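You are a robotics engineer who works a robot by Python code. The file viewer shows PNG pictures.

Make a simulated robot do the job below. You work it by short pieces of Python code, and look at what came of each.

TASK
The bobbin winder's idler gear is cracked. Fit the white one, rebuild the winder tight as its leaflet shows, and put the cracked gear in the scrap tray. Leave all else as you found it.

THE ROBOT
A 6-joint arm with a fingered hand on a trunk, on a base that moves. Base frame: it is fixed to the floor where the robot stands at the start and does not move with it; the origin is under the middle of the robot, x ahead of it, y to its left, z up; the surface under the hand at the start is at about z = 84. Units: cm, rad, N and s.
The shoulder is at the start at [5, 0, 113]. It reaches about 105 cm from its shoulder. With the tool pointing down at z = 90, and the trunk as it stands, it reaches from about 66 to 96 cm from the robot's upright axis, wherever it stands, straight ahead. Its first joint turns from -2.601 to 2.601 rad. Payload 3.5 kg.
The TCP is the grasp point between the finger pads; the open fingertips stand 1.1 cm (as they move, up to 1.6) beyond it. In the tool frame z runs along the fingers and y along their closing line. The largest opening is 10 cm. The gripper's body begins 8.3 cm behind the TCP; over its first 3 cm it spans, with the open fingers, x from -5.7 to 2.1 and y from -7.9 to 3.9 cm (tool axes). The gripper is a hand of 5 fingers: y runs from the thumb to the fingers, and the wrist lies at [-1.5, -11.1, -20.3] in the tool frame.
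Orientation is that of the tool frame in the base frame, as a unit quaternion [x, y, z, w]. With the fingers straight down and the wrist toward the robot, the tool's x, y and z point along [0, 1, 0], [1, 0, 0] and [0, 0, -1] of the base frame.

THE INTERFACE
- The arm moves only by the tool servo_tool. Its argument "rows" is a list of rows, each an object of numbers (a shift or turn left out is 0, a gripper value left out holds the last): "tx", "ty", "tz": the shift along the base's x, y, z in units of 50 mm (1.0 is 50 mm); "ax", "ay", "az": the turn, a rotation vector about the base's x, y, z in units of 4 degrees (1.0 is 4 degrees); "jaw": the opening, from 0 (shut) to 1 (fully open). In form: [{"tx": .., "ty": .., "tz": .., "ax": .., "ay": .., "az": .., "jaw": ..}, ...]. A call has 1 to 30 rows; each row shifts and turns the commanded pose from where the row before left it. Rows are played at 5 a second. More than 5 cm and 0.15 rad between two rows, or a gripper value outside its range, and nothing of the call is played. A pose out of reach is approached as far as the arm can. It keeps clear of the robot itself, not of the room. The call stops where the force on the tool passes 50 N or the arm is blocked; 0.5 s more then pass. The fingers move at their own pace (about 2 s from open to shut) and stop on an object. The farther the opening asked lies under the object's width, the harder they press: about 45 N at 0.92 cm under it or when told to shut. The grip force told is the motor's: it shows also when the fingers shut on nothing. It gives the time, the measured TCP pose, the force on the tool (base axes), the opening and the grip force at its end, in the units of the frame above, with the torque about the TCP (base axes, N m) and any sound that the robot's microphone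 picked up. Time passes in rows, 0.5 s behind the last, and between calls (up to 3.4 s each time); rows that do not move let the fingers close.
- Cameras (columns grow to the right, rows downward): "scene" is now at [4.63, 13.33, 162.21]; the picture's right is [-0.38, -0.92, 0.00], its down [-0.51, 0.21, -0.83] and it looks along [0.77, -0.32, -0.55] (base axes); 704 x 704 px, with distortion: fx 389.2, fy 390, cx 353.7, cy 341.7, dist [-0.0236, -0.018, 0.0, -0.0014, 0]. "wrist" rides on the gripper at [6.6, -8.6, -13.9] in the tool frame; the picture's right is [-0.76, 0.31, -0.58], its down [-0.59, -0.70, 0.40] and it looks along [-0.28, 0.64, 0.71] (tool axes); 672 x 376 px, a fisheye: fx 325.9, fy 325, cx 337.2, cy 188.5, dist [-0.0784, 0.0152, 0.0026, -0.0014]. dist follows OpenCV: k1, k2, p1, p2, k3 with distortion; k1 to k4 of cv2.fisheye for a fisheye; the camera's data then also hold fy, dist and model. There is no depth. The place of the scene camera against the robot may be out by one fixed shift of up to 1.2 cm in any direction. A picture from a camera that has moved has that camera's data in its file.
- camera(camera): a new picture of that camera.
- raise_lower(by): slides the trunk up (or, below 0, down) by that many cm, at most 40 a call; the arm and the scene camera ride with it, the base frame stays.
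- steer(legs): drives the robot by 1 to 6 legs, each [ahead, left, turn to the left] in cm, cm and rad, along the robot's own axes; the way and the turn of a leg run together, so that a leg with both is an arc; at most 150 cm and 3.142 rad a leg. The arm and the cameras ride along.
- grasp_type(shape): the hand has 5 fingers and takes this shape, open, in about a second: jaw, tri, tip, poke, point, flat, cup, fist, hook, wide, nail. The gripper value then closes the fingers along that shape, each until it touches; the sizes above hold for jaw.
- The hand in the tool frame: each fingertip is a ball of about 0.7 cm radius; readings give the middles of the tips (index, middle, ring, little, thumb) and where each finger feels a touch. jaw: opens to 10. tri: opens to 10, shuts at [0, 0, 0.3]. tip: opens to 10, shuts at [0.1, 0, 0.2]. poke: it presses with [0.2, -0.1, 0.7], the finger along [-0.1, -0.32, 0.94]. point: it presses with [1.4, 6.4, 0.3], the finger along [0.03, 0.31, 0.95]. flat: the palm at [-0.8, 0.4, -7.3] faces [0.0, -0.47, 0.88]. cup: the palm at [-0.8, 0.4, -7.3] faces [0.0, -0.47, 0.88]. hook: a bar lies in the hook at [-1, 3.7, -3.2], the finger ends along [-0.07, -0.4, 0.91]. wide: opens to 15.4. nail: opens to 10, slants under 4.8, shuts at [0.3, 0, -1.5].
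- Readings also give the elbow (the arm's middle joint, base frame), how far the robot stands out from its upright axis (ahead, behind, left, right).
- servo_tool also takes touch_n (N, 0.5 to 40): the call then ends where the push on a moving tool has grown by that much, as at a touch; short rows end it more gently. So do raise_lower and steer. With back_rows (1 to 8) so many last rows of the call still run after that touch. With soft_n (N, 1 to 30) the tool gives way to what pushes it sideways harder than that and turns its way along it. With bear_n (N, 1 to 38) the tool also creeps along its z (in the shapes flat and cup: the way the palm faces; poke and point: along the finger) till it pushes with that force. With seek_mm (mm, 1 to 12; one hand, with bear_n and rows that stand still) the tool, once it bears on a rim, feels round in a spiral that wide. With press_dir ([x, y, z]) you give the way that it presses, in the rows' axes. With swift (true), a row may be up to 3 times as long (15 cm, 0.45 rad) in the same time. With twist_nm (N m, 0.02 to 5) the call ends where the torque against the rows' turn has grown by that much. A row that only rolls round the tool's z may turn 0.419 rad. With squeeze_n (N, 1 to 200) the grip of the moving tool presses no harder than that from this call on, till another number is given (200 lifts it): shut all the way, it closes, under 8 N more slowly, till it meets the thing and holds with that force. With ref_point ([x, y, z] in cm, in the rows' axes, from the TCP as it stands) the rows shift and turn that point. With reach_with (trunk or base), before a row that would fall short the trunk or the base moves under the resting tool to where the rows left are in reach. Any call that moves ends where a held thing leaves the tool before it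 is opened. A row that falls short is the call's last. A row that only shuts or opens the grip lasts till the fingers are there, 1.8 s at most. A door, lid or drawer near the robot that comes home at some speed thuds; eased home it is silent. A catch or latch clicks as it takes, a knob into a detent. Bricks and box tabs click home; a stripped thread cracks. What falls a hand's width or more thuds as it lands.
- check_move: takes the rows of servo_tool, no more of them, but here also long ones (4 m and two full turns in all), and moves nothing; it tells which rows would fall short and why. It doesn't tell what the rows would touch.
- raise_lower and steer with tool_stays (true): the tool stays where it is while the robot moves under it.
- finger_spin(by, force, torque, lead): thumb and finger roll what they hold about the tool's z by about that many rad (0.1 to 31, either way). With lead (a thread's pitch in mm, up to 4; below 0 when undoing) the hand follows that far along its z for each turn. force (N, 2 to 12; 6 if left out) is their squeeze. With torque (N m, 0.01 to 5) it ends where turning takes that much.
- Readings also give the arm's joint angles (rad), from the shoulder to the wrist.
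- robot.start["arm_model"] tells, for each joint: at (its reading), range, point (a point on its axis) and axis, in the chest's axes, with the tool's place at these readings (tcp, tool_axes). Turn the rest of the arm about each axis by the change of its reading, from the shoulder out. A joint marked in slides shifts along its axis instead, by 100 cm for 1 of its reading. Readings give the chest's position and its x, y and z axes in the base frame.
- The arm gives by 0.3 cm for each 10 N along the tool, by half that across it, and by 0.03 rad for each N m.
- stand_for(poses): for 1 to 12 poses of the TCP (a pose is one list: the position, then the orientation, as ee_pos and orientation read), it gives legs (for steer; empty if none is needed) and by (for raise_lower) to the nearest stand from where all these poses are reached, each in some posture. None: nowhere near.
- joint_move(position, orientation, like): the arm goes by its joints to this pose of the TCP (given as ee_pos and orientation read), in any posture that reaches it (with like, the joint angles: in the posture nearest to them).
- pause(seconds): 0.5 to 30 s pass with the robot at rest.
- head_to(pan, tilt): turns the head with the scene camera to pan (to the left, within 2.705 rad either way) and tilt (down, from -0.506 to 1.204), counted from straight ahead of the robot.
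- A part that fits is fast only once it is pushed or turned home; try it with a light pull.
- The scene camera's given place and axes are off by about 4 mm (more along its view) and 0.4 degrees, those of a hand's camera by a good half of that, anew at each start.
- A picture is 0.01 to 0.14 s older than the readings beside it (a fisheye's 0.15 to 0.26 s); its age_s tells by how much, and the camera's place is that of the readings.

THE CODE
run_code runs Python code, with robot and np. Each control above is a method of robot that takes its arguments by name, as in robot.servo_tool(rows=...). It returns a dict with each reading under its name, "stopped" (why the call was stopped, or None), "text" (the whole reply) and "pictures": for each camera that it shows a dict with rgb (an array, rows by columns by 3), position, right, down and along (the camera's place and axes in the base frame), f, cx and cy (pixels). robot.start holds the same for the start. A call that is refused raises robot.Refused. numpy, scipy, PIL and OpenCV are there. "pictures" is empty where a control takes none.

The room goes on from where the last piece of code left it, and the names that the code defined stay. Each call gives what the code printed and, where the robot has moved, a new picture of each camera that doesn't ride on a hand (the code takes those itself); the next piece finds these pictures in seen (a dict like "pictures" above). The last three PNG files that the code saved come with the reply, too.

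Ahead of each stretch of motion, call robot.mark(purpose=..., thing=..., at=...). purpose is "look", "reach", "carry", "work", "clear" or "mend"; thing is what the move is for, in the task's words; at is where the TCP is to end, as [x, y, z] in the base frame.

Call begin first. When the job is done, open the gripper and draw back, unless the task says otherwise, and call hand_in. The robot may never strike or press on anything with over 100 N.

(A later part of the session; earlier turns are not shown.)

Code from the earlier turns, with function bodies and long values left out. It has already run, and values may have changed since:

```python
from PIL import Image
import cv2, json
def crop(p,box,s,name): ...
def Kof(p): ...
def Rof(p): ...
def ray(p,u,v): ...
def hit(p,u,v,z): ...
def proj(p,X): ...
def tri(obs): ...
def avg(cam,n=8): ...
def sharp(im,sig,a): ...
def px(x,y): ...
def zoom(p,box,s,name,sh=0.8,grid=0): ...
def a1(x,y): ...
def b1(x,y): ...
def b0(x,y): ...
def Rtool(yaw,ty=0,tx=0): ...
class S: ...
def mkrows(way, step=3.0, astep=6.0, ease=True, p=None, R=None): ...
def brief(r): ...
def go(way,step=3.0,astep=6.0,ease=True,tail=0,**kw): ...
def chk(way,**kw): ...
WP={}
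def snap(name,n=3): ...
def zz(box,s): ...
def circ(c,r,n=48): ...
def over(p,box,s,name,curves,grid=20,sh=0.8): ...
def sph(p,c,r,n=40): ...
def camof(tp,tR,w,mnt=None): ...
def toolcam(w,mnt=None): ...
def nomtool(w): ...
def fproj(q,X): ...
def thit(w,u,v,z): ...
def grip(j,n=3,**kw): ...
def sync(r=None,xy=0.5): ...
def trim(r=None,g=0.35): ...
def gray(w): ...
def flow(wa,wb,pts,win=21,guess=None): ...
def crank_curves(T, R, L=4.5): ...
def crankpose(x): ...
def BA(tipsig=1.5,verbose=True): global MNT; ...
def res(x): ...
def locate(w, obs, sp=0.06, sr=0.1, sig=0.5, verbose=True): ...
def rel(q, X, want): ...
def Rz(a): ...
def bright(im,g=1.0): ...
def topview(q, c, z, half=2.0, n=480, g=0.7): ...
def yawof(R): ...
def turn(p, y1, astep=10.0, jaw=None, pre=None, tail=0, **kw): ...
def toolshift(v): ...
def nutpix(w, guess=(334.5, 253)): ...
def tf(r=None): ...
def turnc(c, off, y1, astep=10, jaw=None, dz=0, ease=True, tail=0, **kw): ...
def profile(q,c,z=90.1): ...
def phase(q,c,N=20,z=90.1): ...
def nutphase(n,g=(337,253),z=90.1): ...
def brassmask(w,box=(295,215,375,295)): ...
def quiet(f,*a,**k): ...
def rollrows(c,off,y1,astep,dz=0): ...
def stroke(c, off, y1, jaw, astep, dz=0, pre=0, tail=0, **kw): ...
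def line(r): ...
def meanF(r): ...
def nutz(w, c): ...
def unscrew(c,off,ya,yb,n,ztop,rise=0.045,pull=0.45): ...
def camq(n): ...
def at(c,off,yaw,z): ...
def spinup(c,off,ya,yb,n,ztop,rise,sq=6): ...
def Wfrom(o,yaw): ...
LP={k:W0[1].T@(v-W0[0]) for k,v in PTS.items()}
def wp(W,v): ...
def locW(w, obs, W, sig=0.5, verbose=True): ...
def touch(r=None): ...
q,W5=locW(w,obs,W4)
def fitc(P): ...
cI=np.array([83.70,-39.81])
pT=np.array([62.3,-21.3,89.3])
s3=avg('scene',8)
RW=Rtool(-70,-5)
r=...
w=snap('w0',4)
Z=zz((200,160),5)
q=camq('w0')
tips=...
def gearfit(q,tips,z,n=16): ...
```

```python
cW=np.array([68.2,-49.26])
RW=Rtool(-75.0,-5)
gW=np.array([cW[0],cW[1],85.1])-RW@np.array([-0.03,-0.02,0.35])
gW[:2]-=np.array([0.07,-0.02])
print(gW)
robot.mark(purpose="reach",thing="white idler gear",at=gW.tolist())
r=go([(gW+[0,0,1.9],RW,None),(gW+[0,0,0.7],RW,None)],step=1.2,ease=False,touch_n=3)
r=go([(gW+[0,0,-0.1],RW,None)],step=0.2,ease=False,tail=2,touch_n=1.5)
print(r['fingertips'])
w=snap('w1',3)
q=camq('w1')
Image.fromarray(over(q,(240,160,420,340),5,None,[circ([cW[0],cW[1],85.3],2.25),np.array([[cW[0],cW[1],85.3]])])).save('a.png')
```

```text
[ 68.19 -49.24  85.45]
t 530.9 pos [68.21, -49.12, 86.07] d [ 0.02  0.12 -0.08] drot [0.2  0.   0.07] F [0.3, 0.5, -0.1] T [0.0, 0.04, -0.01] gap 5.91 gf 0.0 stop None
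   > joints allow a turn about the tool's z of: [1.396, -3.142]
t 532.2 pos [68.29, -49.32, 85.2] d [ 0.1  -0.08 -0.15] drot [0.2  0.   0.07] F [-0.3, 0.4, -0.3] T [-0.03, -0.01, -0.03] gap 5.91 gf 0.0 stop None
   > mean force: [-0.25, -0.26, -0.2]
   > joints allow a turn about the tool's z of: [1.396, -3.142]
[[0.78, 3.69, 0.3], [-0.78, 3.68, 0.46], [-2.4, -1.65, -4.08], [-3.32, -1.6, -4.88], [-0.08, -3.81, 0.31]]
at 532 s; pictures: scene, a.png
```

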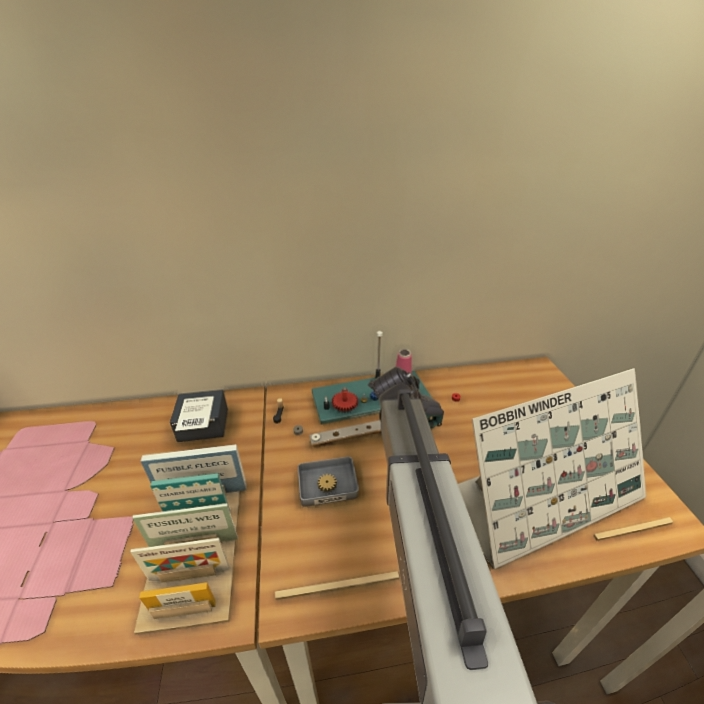

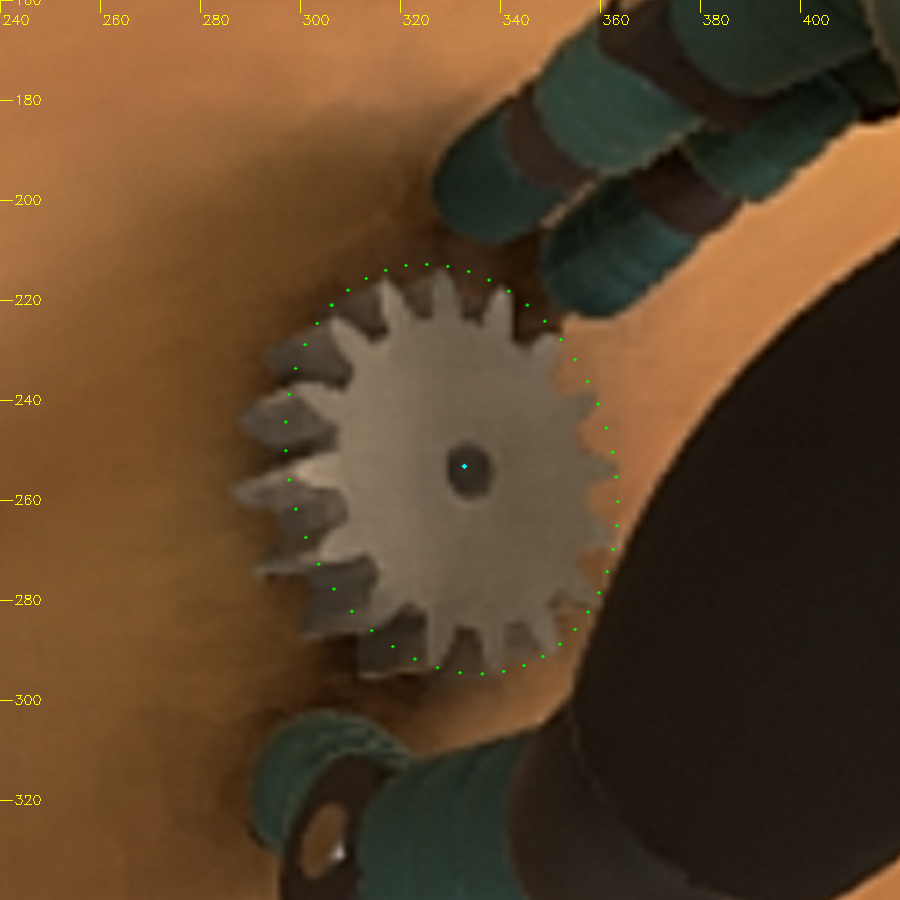

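```python
r=grip(0.0,n=2,squeeze_n=7)
w=snap('w2',3)
assert 3.2<r['finger_gap']<4.3
RI2=Rtool(-17.25,-5)
pI=np.array([cI[0],cI[1],0])-RI2@np.array([0,0,-0.1]);pI[2]=90.3
robot.mark(purpose="carry",thing="white idler gear",at=[pI[0],pI[1],87.6])
way=[(S.p+[0,0,2.0],None,None),(np.array([70.5,-46.0,91.0]),Rtool(-64,-5),None),(np.array([79.0,-39.6,91.3]),Rtool(-24,-5),None),(pI+[-1.2,0.1,0.5],RI2,None),(pI,RI2,None)]
r=go(way,step=2.6,tail=3)
w=snap('w3',4)
a=bright(zoom(WP['w2'],(240,160,420,340),4,None,grid=20),0.7);b=bright(zoom(w,(240,160,420,340),4,None,grid=20),0.7)
Image.fromarray(np.hstack([a,b])).save('a.png')
Image.fromarray(bright(zoom(w,(0,0,672,376),2,None,grid=50),0.8)).save('b.png')
```

```text
t 534.1 pos [68.28, -49.32, 85.19] d [ 0.09 -0.08 -0.16] drot [0.2  0.   0.07] F [1.0, -0.3, 0.3] T [-0.03, -0.01, -0.01] gap 3.82 gf 7.5 stop None
   > mean force: [-0.21, -0.15, 0.22]
   > touch: [[0.59, 1.99, 0.39], [-0.47, 1.89, 0.34], -, -, [0.03, -2.39, 0.23]]
   > joints allow a turn about the tool's z of: [1.396, -3.142]
[[0.93, 2.13, 0.43], [-0.86, 2.36, 0.28], [-2.35, -1.88, -4.69], [-3.05, -1.74, -5.58], [-0.07, -2.93, 0.28]]
t 537.5 pos [83.8, -39.79, 90.07] d [ 0.1   0.03 -0.23] drot [-0.05  0.23 -0.19] F [0.3, 0.0, -0.6] T [-0.02, 0.0, 0.0] gap 3.74 gf 7.2 stop None
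   > mean force: [0.65, 0.02, -0.18]
   > touch: [[0.4, 1.9, 0.46], [-0.47, 1.91, 0.22], -, -, [-0.05, -2.39, 0.15]]
   > joints allow a turn about the tool's z of: [1.745, -1.571]
at 538 s; pictures: scene, a.png, b.png
```

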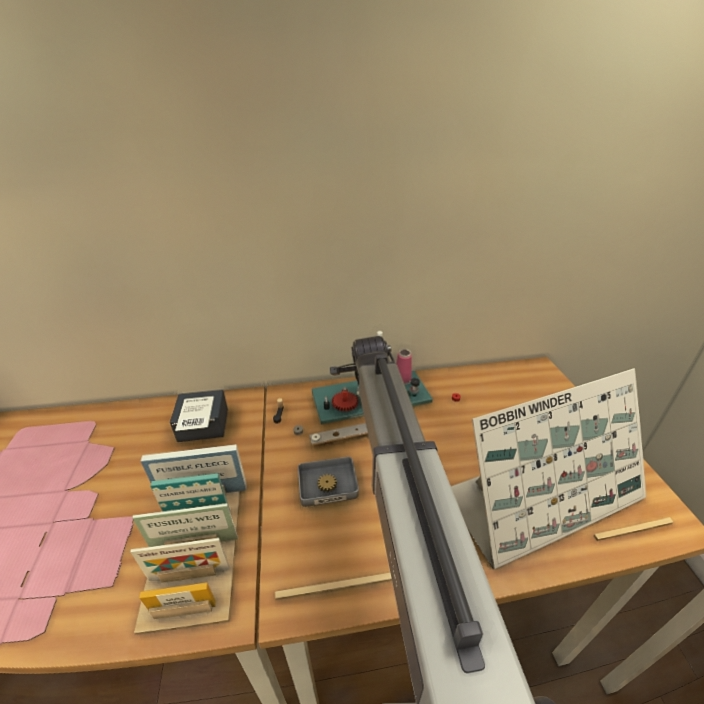

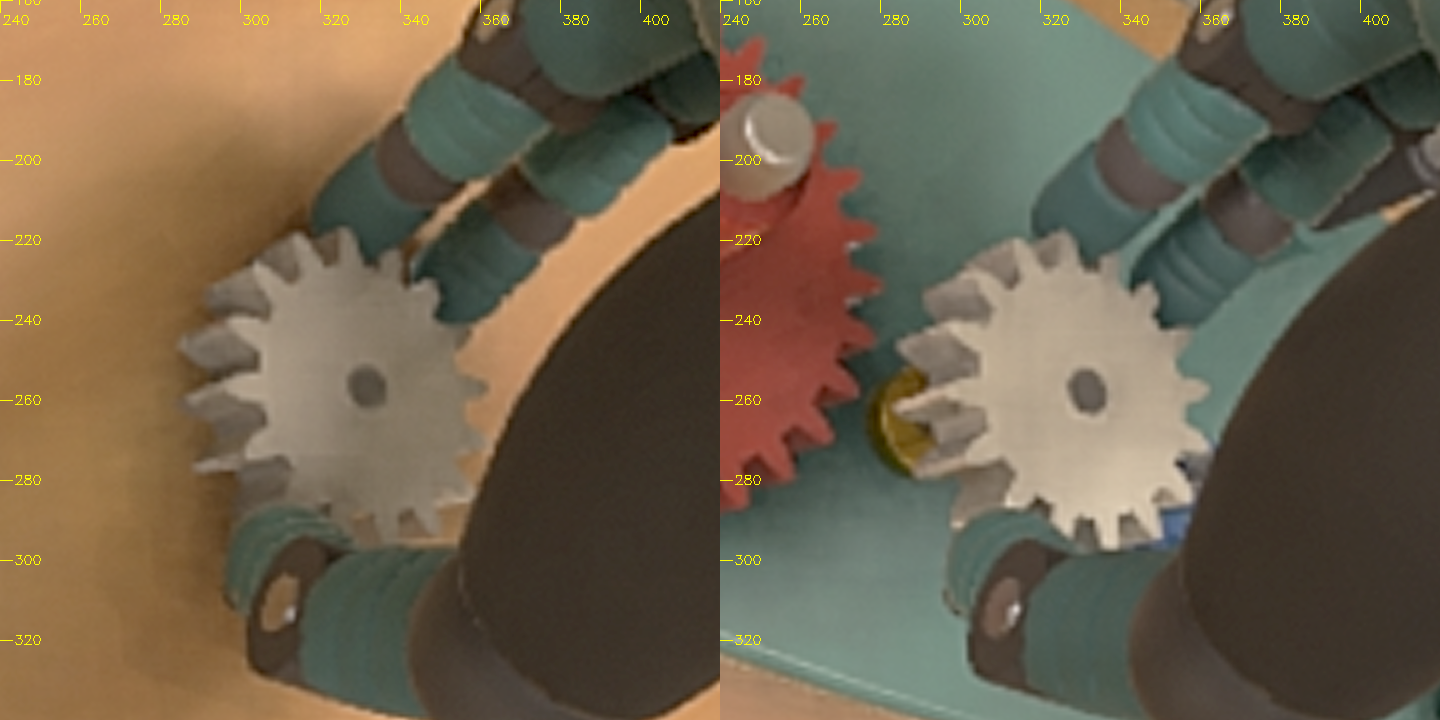

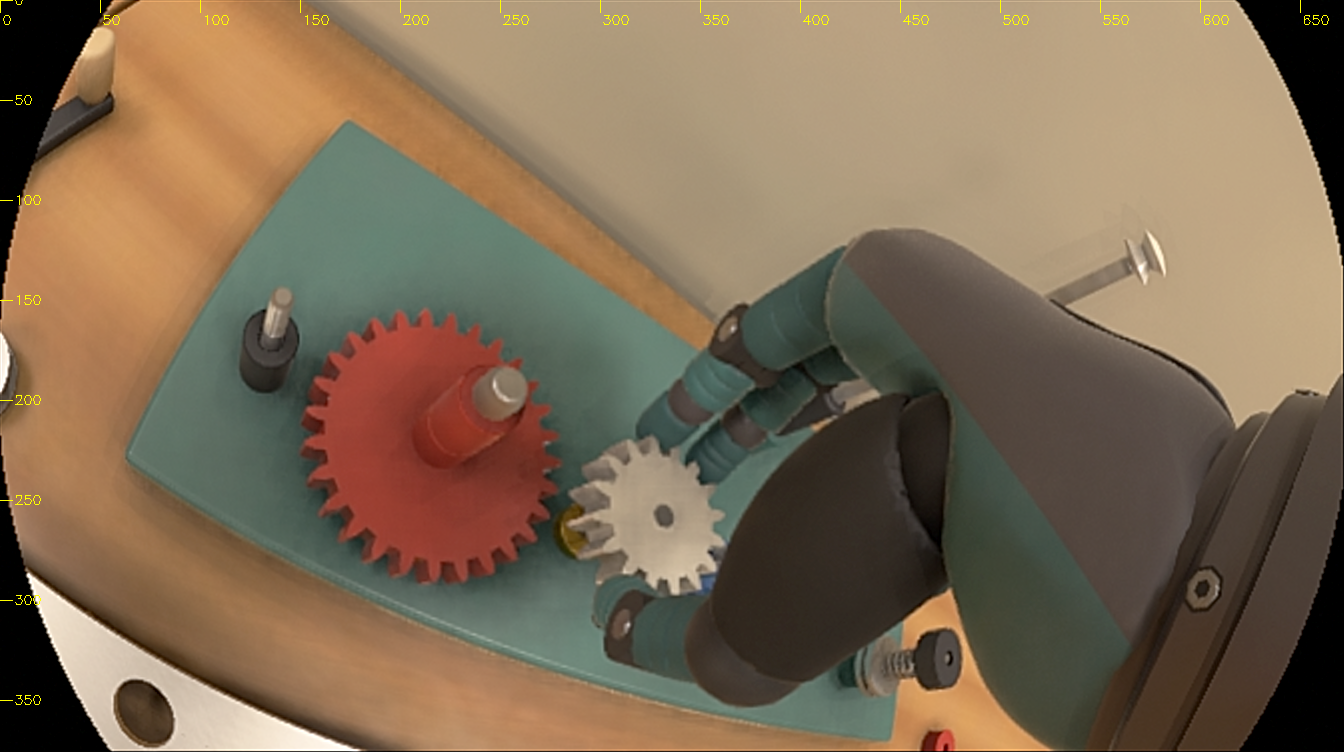

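```python
w=WP['w3']
Image.fromarray(bright(zoom(w,(265,205,375,310),10,None,grid=10),0.9)).save('a.png')
Image.fromarray(bright(zoom(w,(110,130,290,300),6,None,grid=10),0.7)).save('b.png')
Image.fromarray(bright(zoom(WP['w2'],(265,205,375,310),10,None,grid=10),0.9)).save('c.png')
```

```text
at 538 s; pictures: a.png, b.png, c.png
```

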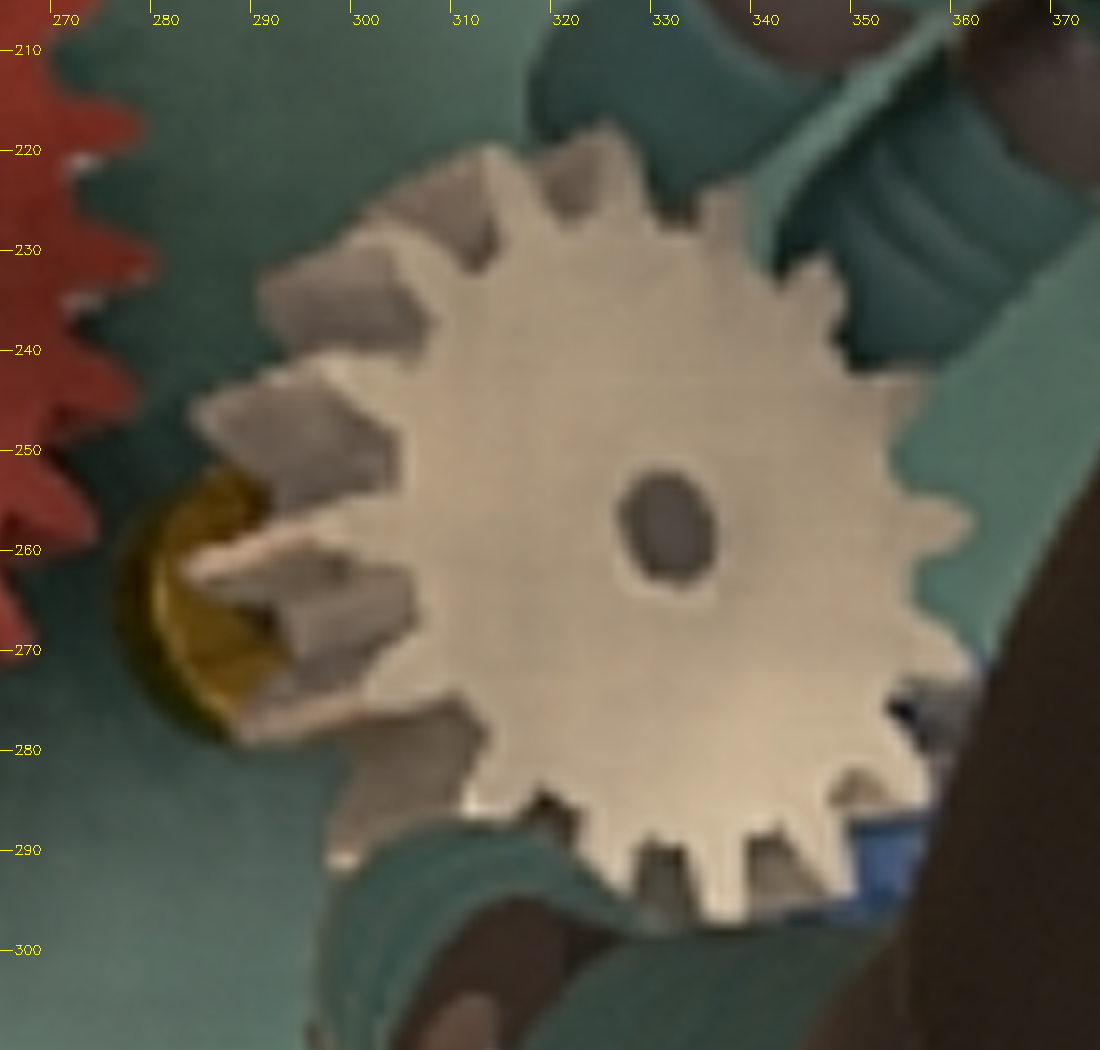

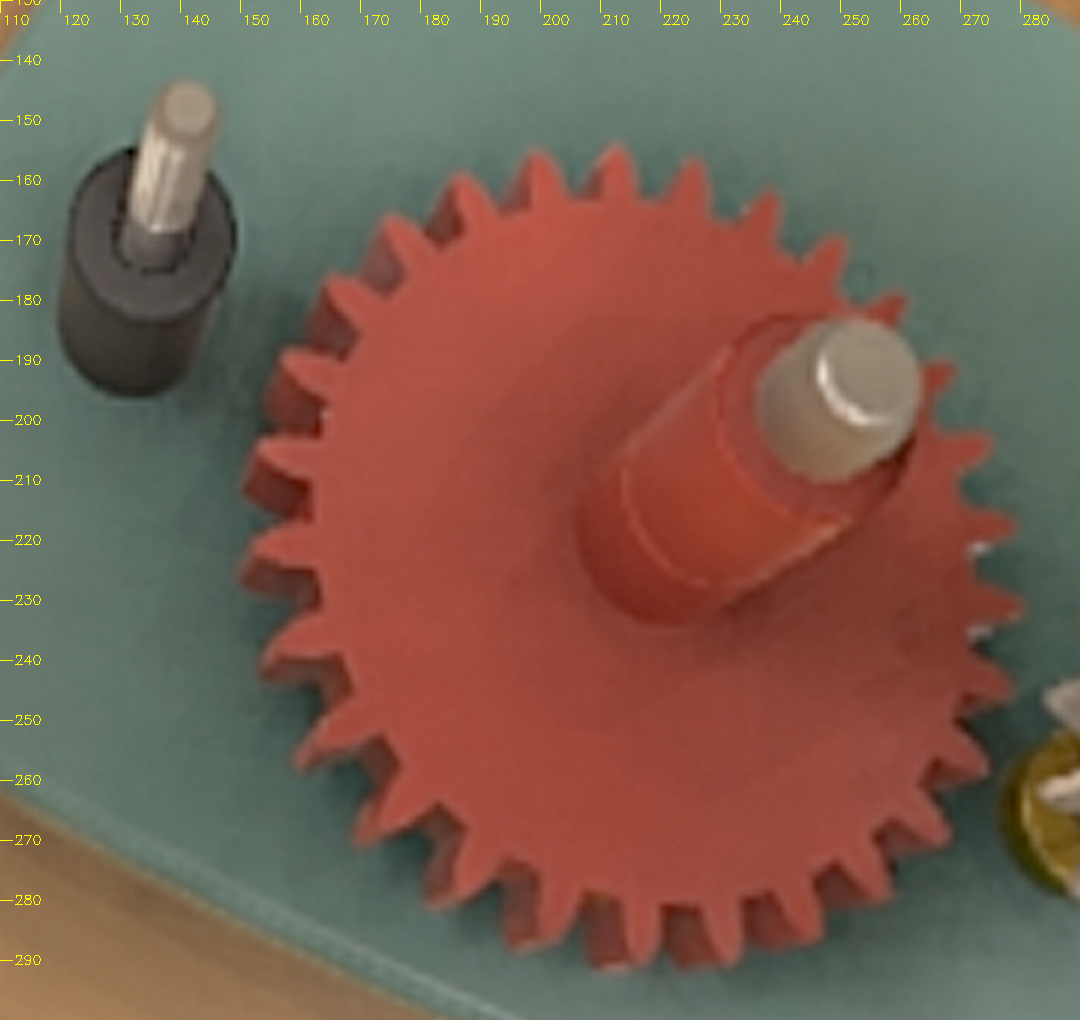

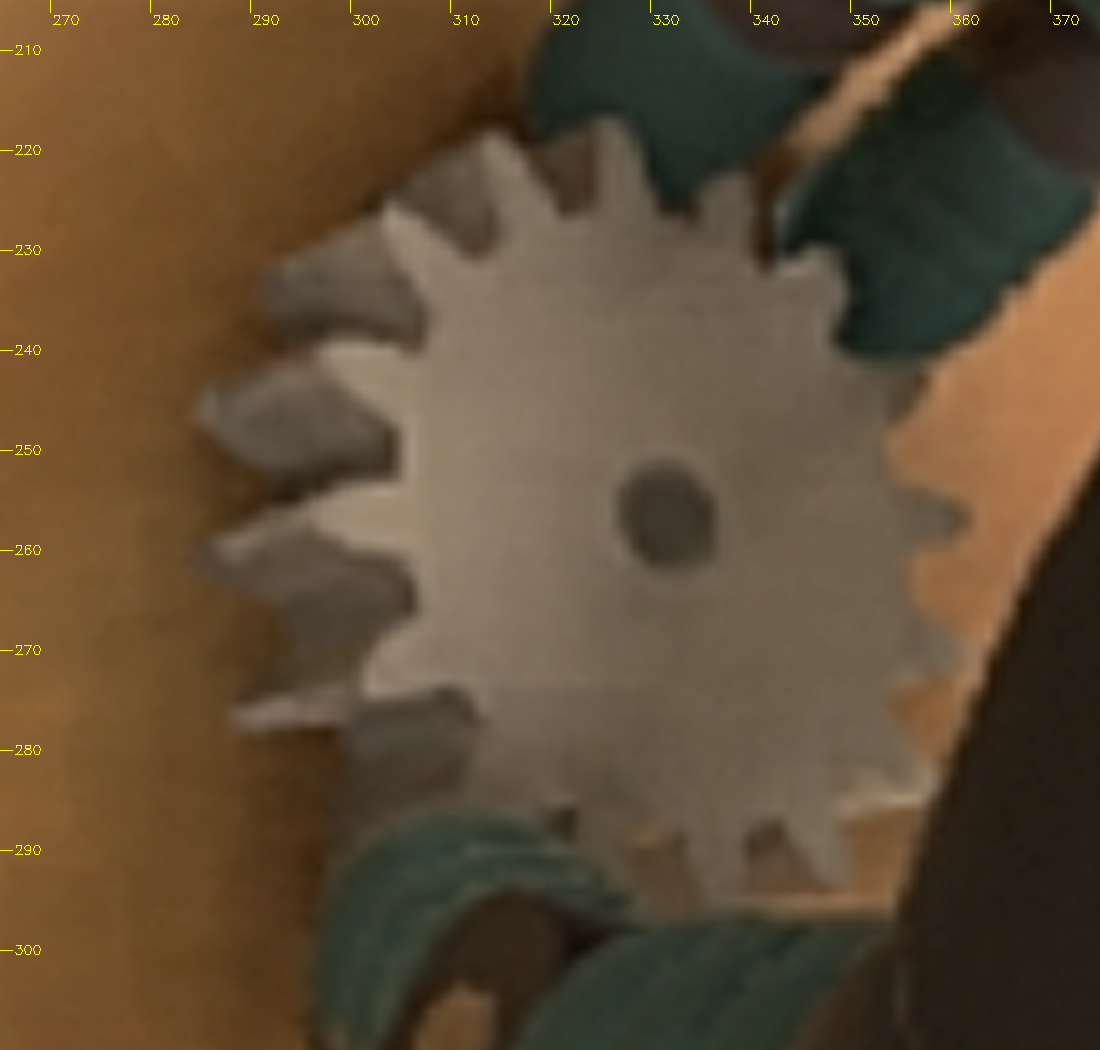

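```python
w=WP['w3']
Zb=zz((110,130),6);Za=zz((265,205),10)
obs={'stud':Zb(188,110),'rshaft':Zb(868,372),'BL':(174.2,60.3),'FL':(63.0,229.0),'ten':(474.3,329.3)}
q,W6=locW(w,obs,W5)
red=[Zb(*p) for p in [(615,143),(697,157),(775,191),(845,237),(905,297),(955,365),(992,440),(1018,525),(1026,607),(1014,690),(990,770),(948,842),(888,897),(817,940),(735,966),(643,966),(548,945),(462,897),(385,833),(318,755),(275,655),(253,550),(257,445),(282,353),(328,278),(388,215),(460,174),(537,150)]]
for z in (87.3,87.5,87.6): print(z,gearfit(q,red,z,28),'shaft',wp(W6,[0,5.625,0])[:2])
wt=[Za(*p) for p in [(490,147),(608,122),(728,185),(825,258),(930,372),(972,520),(975,668),(928,800),(848,892),(722,922),(468,808),(365,695),(315,525),(322,365),(380,228)]]
zt=q['tp'][2]+0.11
print('tp',q['tp'],yawof(q['tR']),'white',gearfit(q,wt,zt),'bore',hit(q,*Za(668,528),zt),'pin',W6[0])
# reference: the cracked gear while it stood on the pin
Zg=zz((160,100),4)
w1_=WP['g1'];q1,Wg=locW(w1_,{'rshaft':Zg(622,288),'hole':Zg(745,610),'ten':(467,333)} if 0 else {'rshaft':Zg(622,288),'hole':Zg(745,610)},W5)
red1=[Zg(*p) for p in [(280,91),(337,95),(395,112),(450,143),(499,186),(613,412),(612,475),(608,537),(563,650),(522,695),(468,727),(408,746),(342,746),(272,730),(203,688),(140,635),(92,562),(60,480),(48,393),(52,310),(77,237),(115,177),(165,131),(220,104)]]
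old=[Zg(*p) for p in [(646,462),(692,455),(738,476),(772,509),(801,562),(815,622),(812,683),(764,782),(723,789),(674,785),(628,750),(593,690),(577,618),(580,548),(607,492)]]
print('red then',gearfit(q1,red1,87.5,28),'old',gearfit(q1,old,87.6),Wg[0])
Zh=zz((240,160),4)
q3=camq('g3');old3=[Zh(p[0]-720,p[1]) for p in [(1036,226),(1082,216),(1128,234),(1167,268),(1199,320),(1212,378),(1210,441),(1165,530),(1123,538),(1074,532),(1025,500),(985,447),(968,380),(972,312),(995,255)]]
print('old when lifted',gearfit(q3,old3,q3['tp'][2]+0.2))
```

```text
winder [ 83.6  -39.78] yaw -7.01 dz -0.06 [0.01 0.05] res [ 0.37  0.04 -0.    0.35 -0.36  0.5  -0.34 -0.66  0.08 -0.25]
87.3 (array([ 84.42, -34.29]), np.float64(3.847193758391706), np.float64(-2.5672962976016427), np.float64(0.9798958345699069)) shaft [ 84.29 -34.2 ]
87.5 (array([ 84.34, -34.24]), np.float64(3.7984931359564498), np.float64(-2.5672962976017173), np.float64(0.9798958345698607)) shaft [ 84.29 -34.2 ]
87.6 (array([ 84.3 , -34.21]), np.float64(3.7741428247387603), np.float64(-2.567296297601717), np.float64(0.9798958345698038)) shaft [ 84.29 -34.2 ]
tp [ 83.74 -39.83  90.12] -17.388978299295626 white (array([ 83.4 , -39.78]), np.float64(2.185357894141935), np.float64(-5.752946203474893), np.float64(0.948182985485088)) bore [ 83.4  -39.76  90.23] pin [ 83.6  -39.78   0.  ]
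winder [ 83.69 -39.87] yaw -6.37 dz -0.01 [ 0.02 -0.  ] res [ 0.11  0.02 -0.2  -0.03]
red then (array([ 84.4 , -34.36]), np.float64(3.8055953609088213), np.float64(-2.8700637862588643), np.float64(0.9917585507025167)) old (array([ 83.63, -39.94]), np.float64(2.2842014866328926), np.float64(-5.946242113113715), np.float64(0.9719017181345218)) [ 83.69 -39.87   0.  ]
old when lifted (array([ 83.65, -39.72]), np.float64(2.244099283373491), np.float64(-4.2780188586910155), np.float64(0.9213874871199983))
at 538 s; pictures: none, as the robot has not moved
```

```python
def refine_red(w,W):
    pass
r=go([(S.p+[0.17,0.0,-0.55],None,None)],step=0.3,ease=False,tail=3,touch_n=2)
w=snap('w4',4)
# track the winder's features and the bore from the last picture
def track(w0,w1,uv,pred=None,half=9,srch=10):
    a=w0['rgbf'].astype(np.float32);b=w1['rgbf'].astype(np.float32);k=4
    pred=uv if pred is None else pred
    def patch(im,c,h):
        M=np.array([[k,0,-(c[0]-h)*k],[0,k,-(c[1]-h)*k]],float);return cv2.warpAffine(im,M,(2*h*k+1,2*h*k+1),flags=cv2.INTER_CUBIC)
    T=patch(a,uv,half);I=patch(b,pred,half+srch)
    m=cv2.matchTemplate(I,T,cv2.TM_CCOEFF_NORMED);_,mx,_,l=cv2.minMaxLoc(m)
    return (pred[0]+l[0]/k-srch,pred[1]+l[1]/k-srch),mx
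def trackobs(n0,n1,obs0,W):
    o={};q0=camq(n0);q1=camq(n1)
    for k_,uv in obs0.items():
        X=wp(W,LP[k_]);d=fproj(q1,X[None])[0]-fproj(q0,X[None])[0]
        p,mx=track(WP[n0],WP[n1],uv,np.array(uv)+d,srch=5)
        if mx>0.8:o[k_]=p
        else: print('lost',k_,mx)
    return o
obs3=obs
obs4=trackobs('w3','w4',obs3,W6)
q,W7=locW(w,obs4,W6)
bore,mx=track(WP['w3'],w,Za(668,528))
print(bore,mx,'tp',q['tp'])
for dz in (0.0,0.05,0.11): print(dz,hit(q,*bore,q['tp'][2]+dz)[:2]-W7[0][:2])
Image.fromarray(over(q,(240,180,400,320),7,None,[circ([W7[0][0],W7[0][1],q['tp'][2]+0.05],2.25),circ([W7[0][0],W7[0][1],q['tp'][2]+0.05],0.31,16),circ([W7[0][0],W7[0][1],86.5],0.85,24)])).save('a.png')
```

```text
t 538.7 pos [83.9, -39.71, 89.66] d [ 0.03  0.11 -0.09] drot [-0.05  0.23 -0.19] F [-0.7, 0.3, 0.4] T [0.03, -0.01, -0.02] gap 3.74 gf 7.0 stop None
   > mean force: [0.07, 0.27, -0.22]
   > touch: [[0.52, 1.91, 0.37], [-0.55, 1.89, 0.37], -, -, [0.02, -2.36, 0.22]]
   > joints allow a turn about the tool's z of: [1.745, -1.571]
lost ten 0.7980175018310547
winder [ 83.67 -39.68] yaw -6.91 dz -0.07 [0.01 0.08] res [ 0.34  0.25  0.14 -0.03 -0.64  0.51 -0.26 -0.57]
(331.8, 257.8) 0.9994175434112549 tp [ 83.91 -39.75  89.62]
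0.0 [-0.07 -0.09]
0.05 [-0.09 -0.05]
0.11 [-0.11 -0.  ]
at 539 s; pictures: scene, a.png
```

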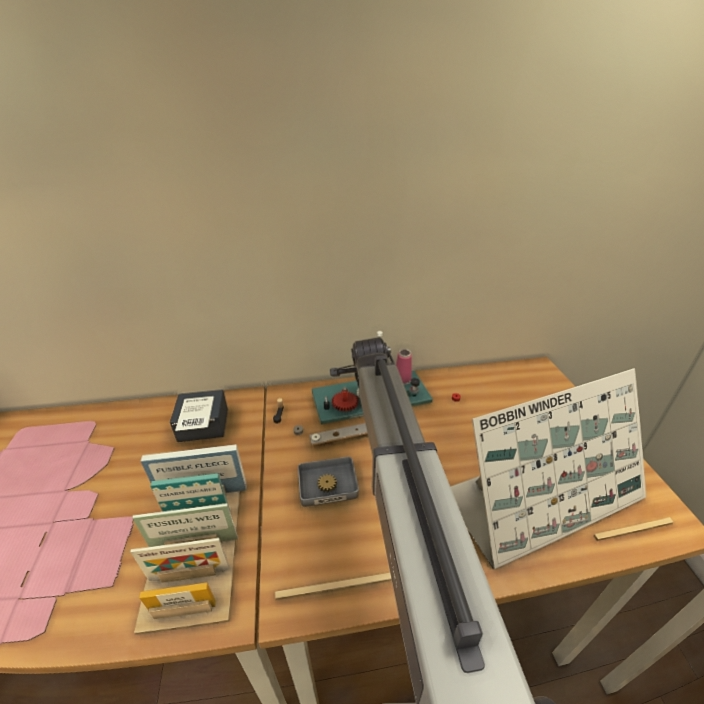

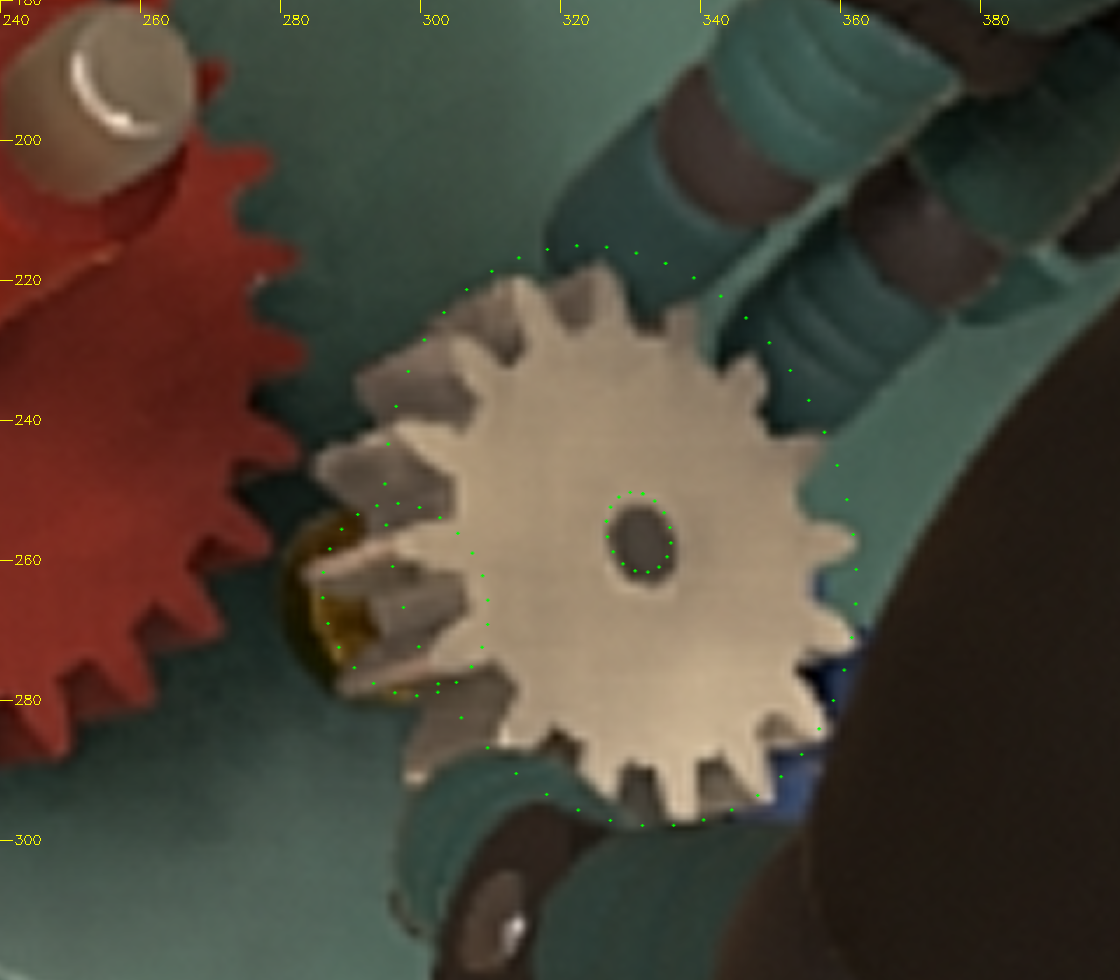

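```python
p0=S.p+[0.08,0.02,0]
r=go([(p0+[0,0,-0.15],None,None),(np.array([p0[0],p0[1],87.6]),None,None)],step=0.16,ease=False,tail=1,touch_n=1.8)
w=snap('w5',4);w['free']=False
Image.fromarray(bright(zoom(w,(240,180,400,320),7,None,grid=10),0.8)).save('a.png')
```

```text
t 540.3 pos [83.95, -39.76, 89.1] d [0.   0.04 1.5 ] drot [ 0.02  0.13 -0.19] F [0.4, 0.6, -0.1] T [0.01, -0.01, -0.02] gap 3.57 gf 5.4 stop stopped in row 5: the force on the tool changed by as much as was asked; the commanded pose now lies on the row's line, as far along as the tool got
   > touch: [[0.55, 1.83, 0.44], [-0.47, 1.97, 0.39], -, -, [0.07, -2.49, 0.35]]
   > joints allow a turn about the tool's z of: [1.745, -1.571]
   > stopped in row 5: the force on the tool changed by as much as was asked; the commanded pose now lies on the row's line, as far along as the tool got
at 540 s; pictures: scene, a.png
```

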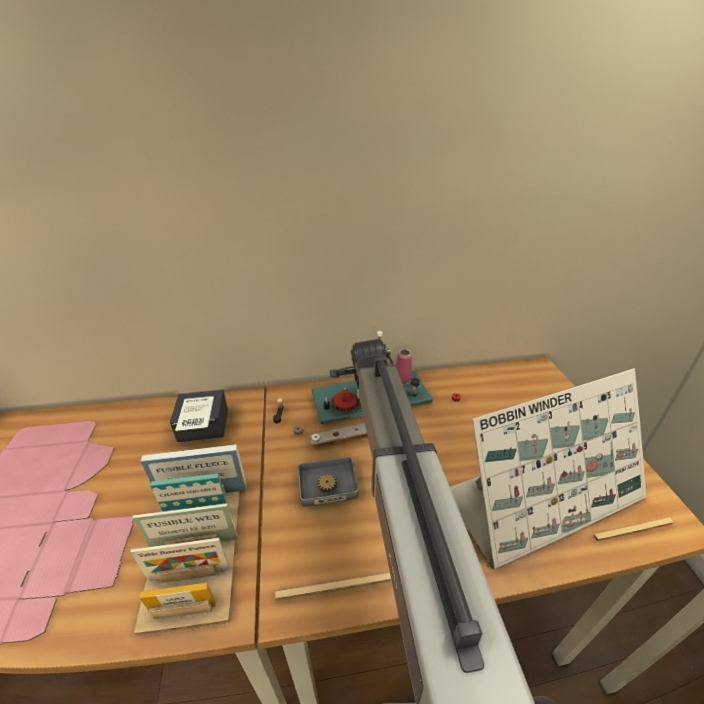

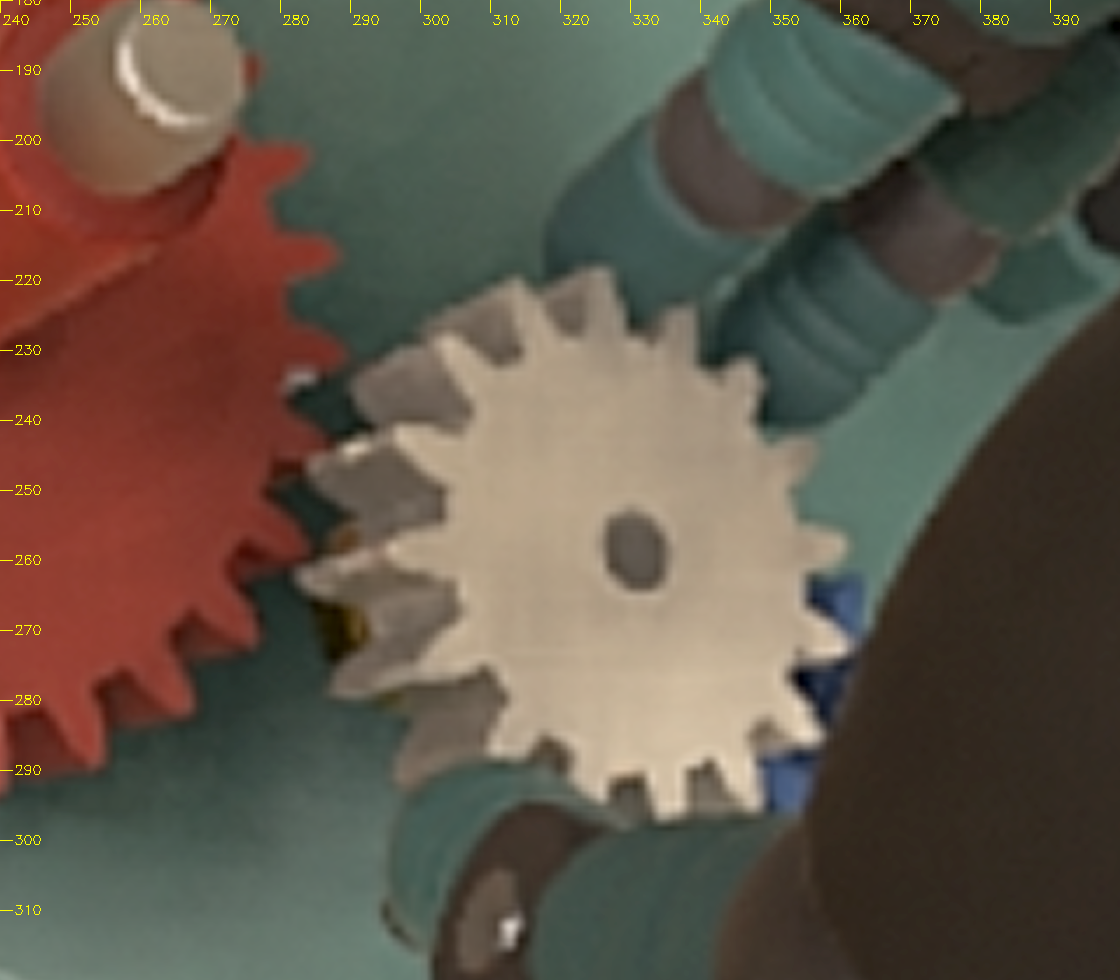

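```python
S.p=np.array([p0[0],p0[1],89.15])
obs5=trackobs('w4','w5',obs4,W7)
q,W8=locW(w,obs5,W7)
bore,mx=track(WP['w3'],w,Za(668,528))
print(bore,mx,'tp',q['tp'])
for dz in (0.0,0.05,0.11): print(dz,hit(q,*bore,q['tp'][2]+dz)[:2]-W8[0][:2])
r=robot.pause(seconds=0.6);print(meanF(r),r['grip_force'],r['finger_gap'],r['fingertips'])
```

```text
winder [ 83.67 -39.79] yaw -6.88 dz -0.02 [0.05 0.08] res [ 0.4   0.02  0.17  0.11 -0.74  0.42 -0.32 -0.44]
(330.8, 258.8) 0.9884710907936096 tp [ 84.   -39.79  89.14]
0.0 [-0.04  0.04]
0.05 [-0.07  0.08]
0.11 [-0.09  0.13]
[ 0.45  0.77 -0.34] 5.5 3.6 [[0.93, 2.13, 0.43], [-0.86, 2.31, 0.37], [-2.32, -1.95, -5.46], [-3.2, -1.67, -6.17], [0.0, -2.98, 0.33]]
at 541 s; pictures: scene
```

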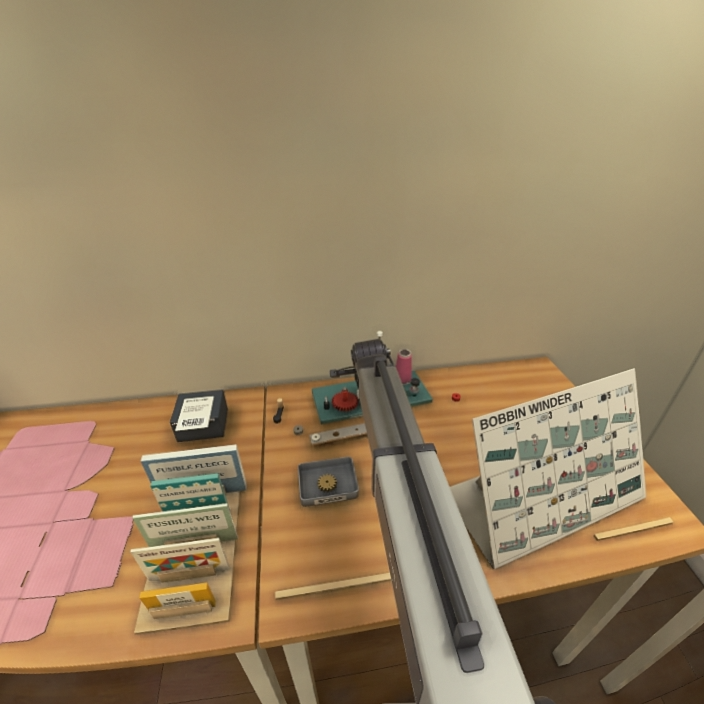

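```python
p0=S.p+[0.03,0.04,0]
r=go([(p0+[0,0,-0.12],None,None),(np.array([p0[0],p0[1],87.55]),None,None)],step=0.16,ease=False,tail=1,touch_n=2.5)
w=snap('w6',4);w['free']=False
print(r['fingertips'])
Image.fromarray(bright(zoom(w,(240,180,400,320),7,None,grid=10),0.8)).save('a.png')
```

```text
t 543.8 pos [83.82, -39.74, 87.68] d [-0.16  0.02  0.13] drot [-0.05  0.23 -0.19] F [0.5, 0.3, 0.7] T [0.0, -0.01, 0.0] gap 3.68 gf 6.9 stop stopped in row 12: the force on the tool changed by as much as was asked; the commanded pose now lies on the row's line, as far along as the tool got
   > touch: [[0.52, 1.9, 0.43], [-0.62, 1.97, 0.29], -, -, [0.04, -2.53, 0.28]]
   > joints allow a turn about the tool's z of: [1.745, -1.571]
   > stopped in row 12: the force on the tool changed by as much as was asked; the commanded pose now lies on the row's line, as far along as the tool got
[[0.87, 2.15, 0.3], [-0.86, 2.31, 0.37], [-2.32, -1.95, -5.46], [-3.25, -1.88, -6.24], [-0.03, -2.85, 0.33]]
at 544 s; pictures: scene, a.png
```

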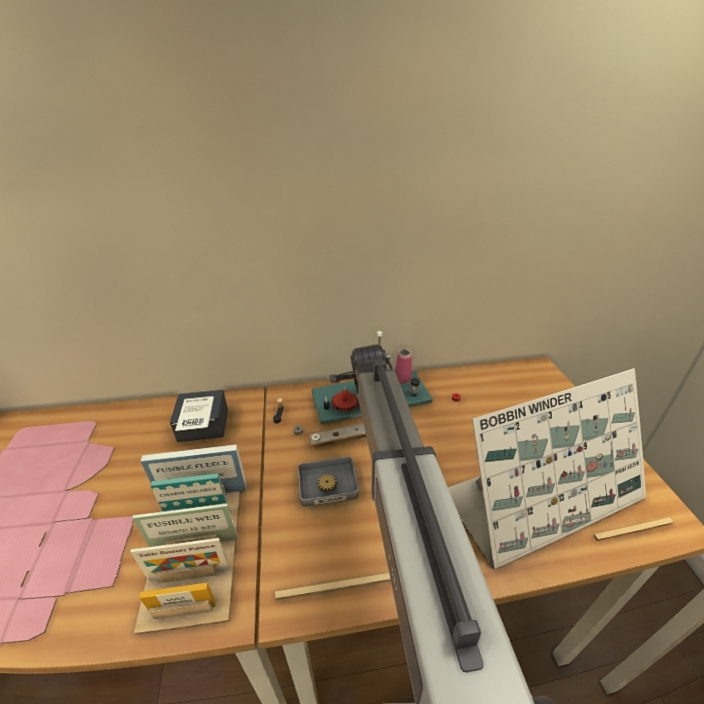

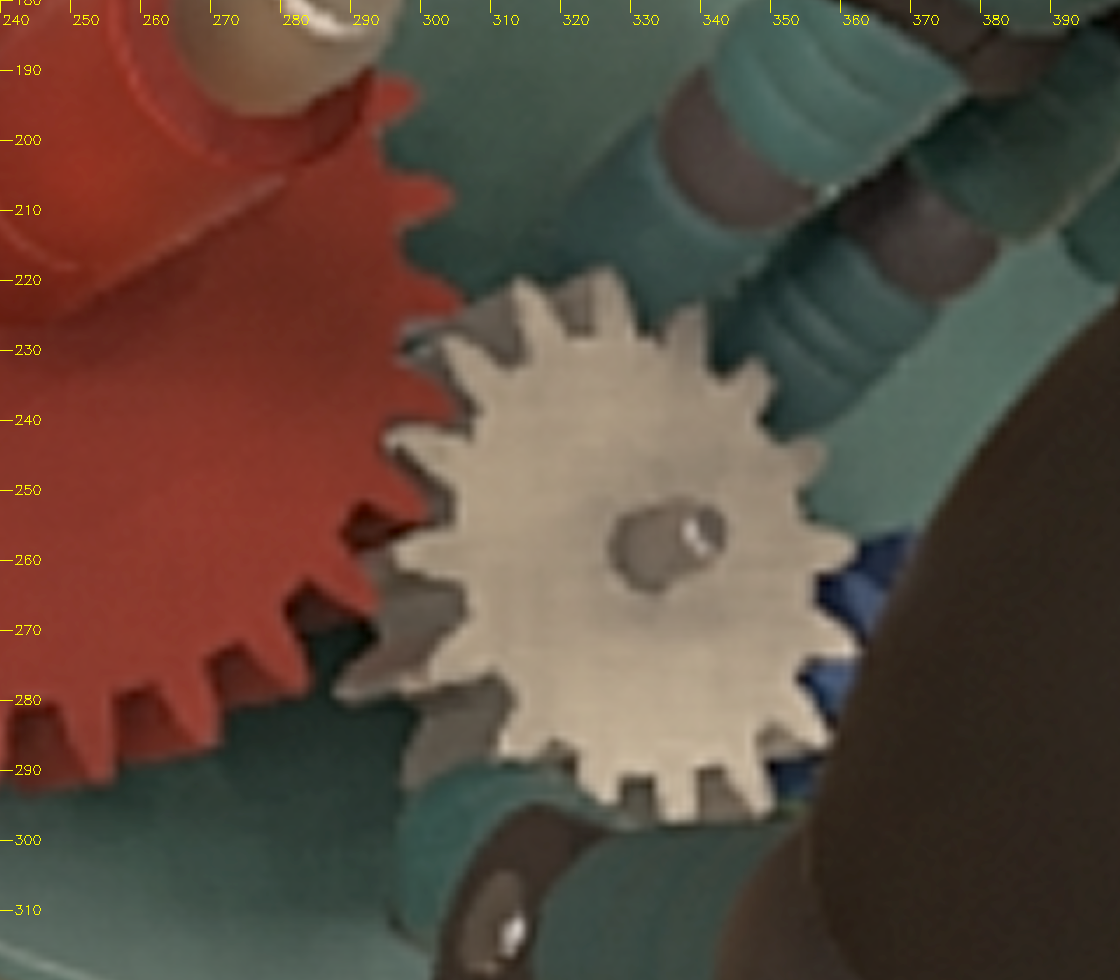

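```python
S.p=np.array([p0[0],p0[1],87.7])
robot.mark(purpose="clear",thing="white idler gear",at=[81.5,-39.0,92.5])
rows=[dict(jaw=0.52,tx=-0.004),dict(tx=-0.004),dict(tx=-0.004),dict(tx=-0.004),dict(tz=0.06)]
S.p=S.p+[-0.08,0,0.3];S.jaw=0.52
rows2,p,R,j=mkrows([(S.p+[-0.1,0,2.4],None,None),(np.array([81.5,-39.0,92.5]),Rtool(-10,-1),0.50)],step=1.8)
r=robot.servo_tool(rows=rows+rows2+[dict(tx=0.0)]*2);S.p,S.R,S.jaw,S.last=p,R,j,r;brief(r)
w=snap('w7',4)
Image.fromarray(bright(zoom(w,(160,130,420,330),5,None,grid=10),0.8)).save('a.png')
```

```text
t 547.2 pos [81.48, -38.93, 92.45] d [-0.02  0.07 -0.05] drot [-0.03  0.32 -0.23] F [-0.4, -0.3, 0.5] T [0.01, 0.03, 0.0] gap 5.08 gf 0.1 stop None
   > mean force: [-0.69, 0.19, 0.21]
   > joints allow a turn about the tool's z of: [2.094, -1.571]
at 547 s; pictures: scene, a.png
```

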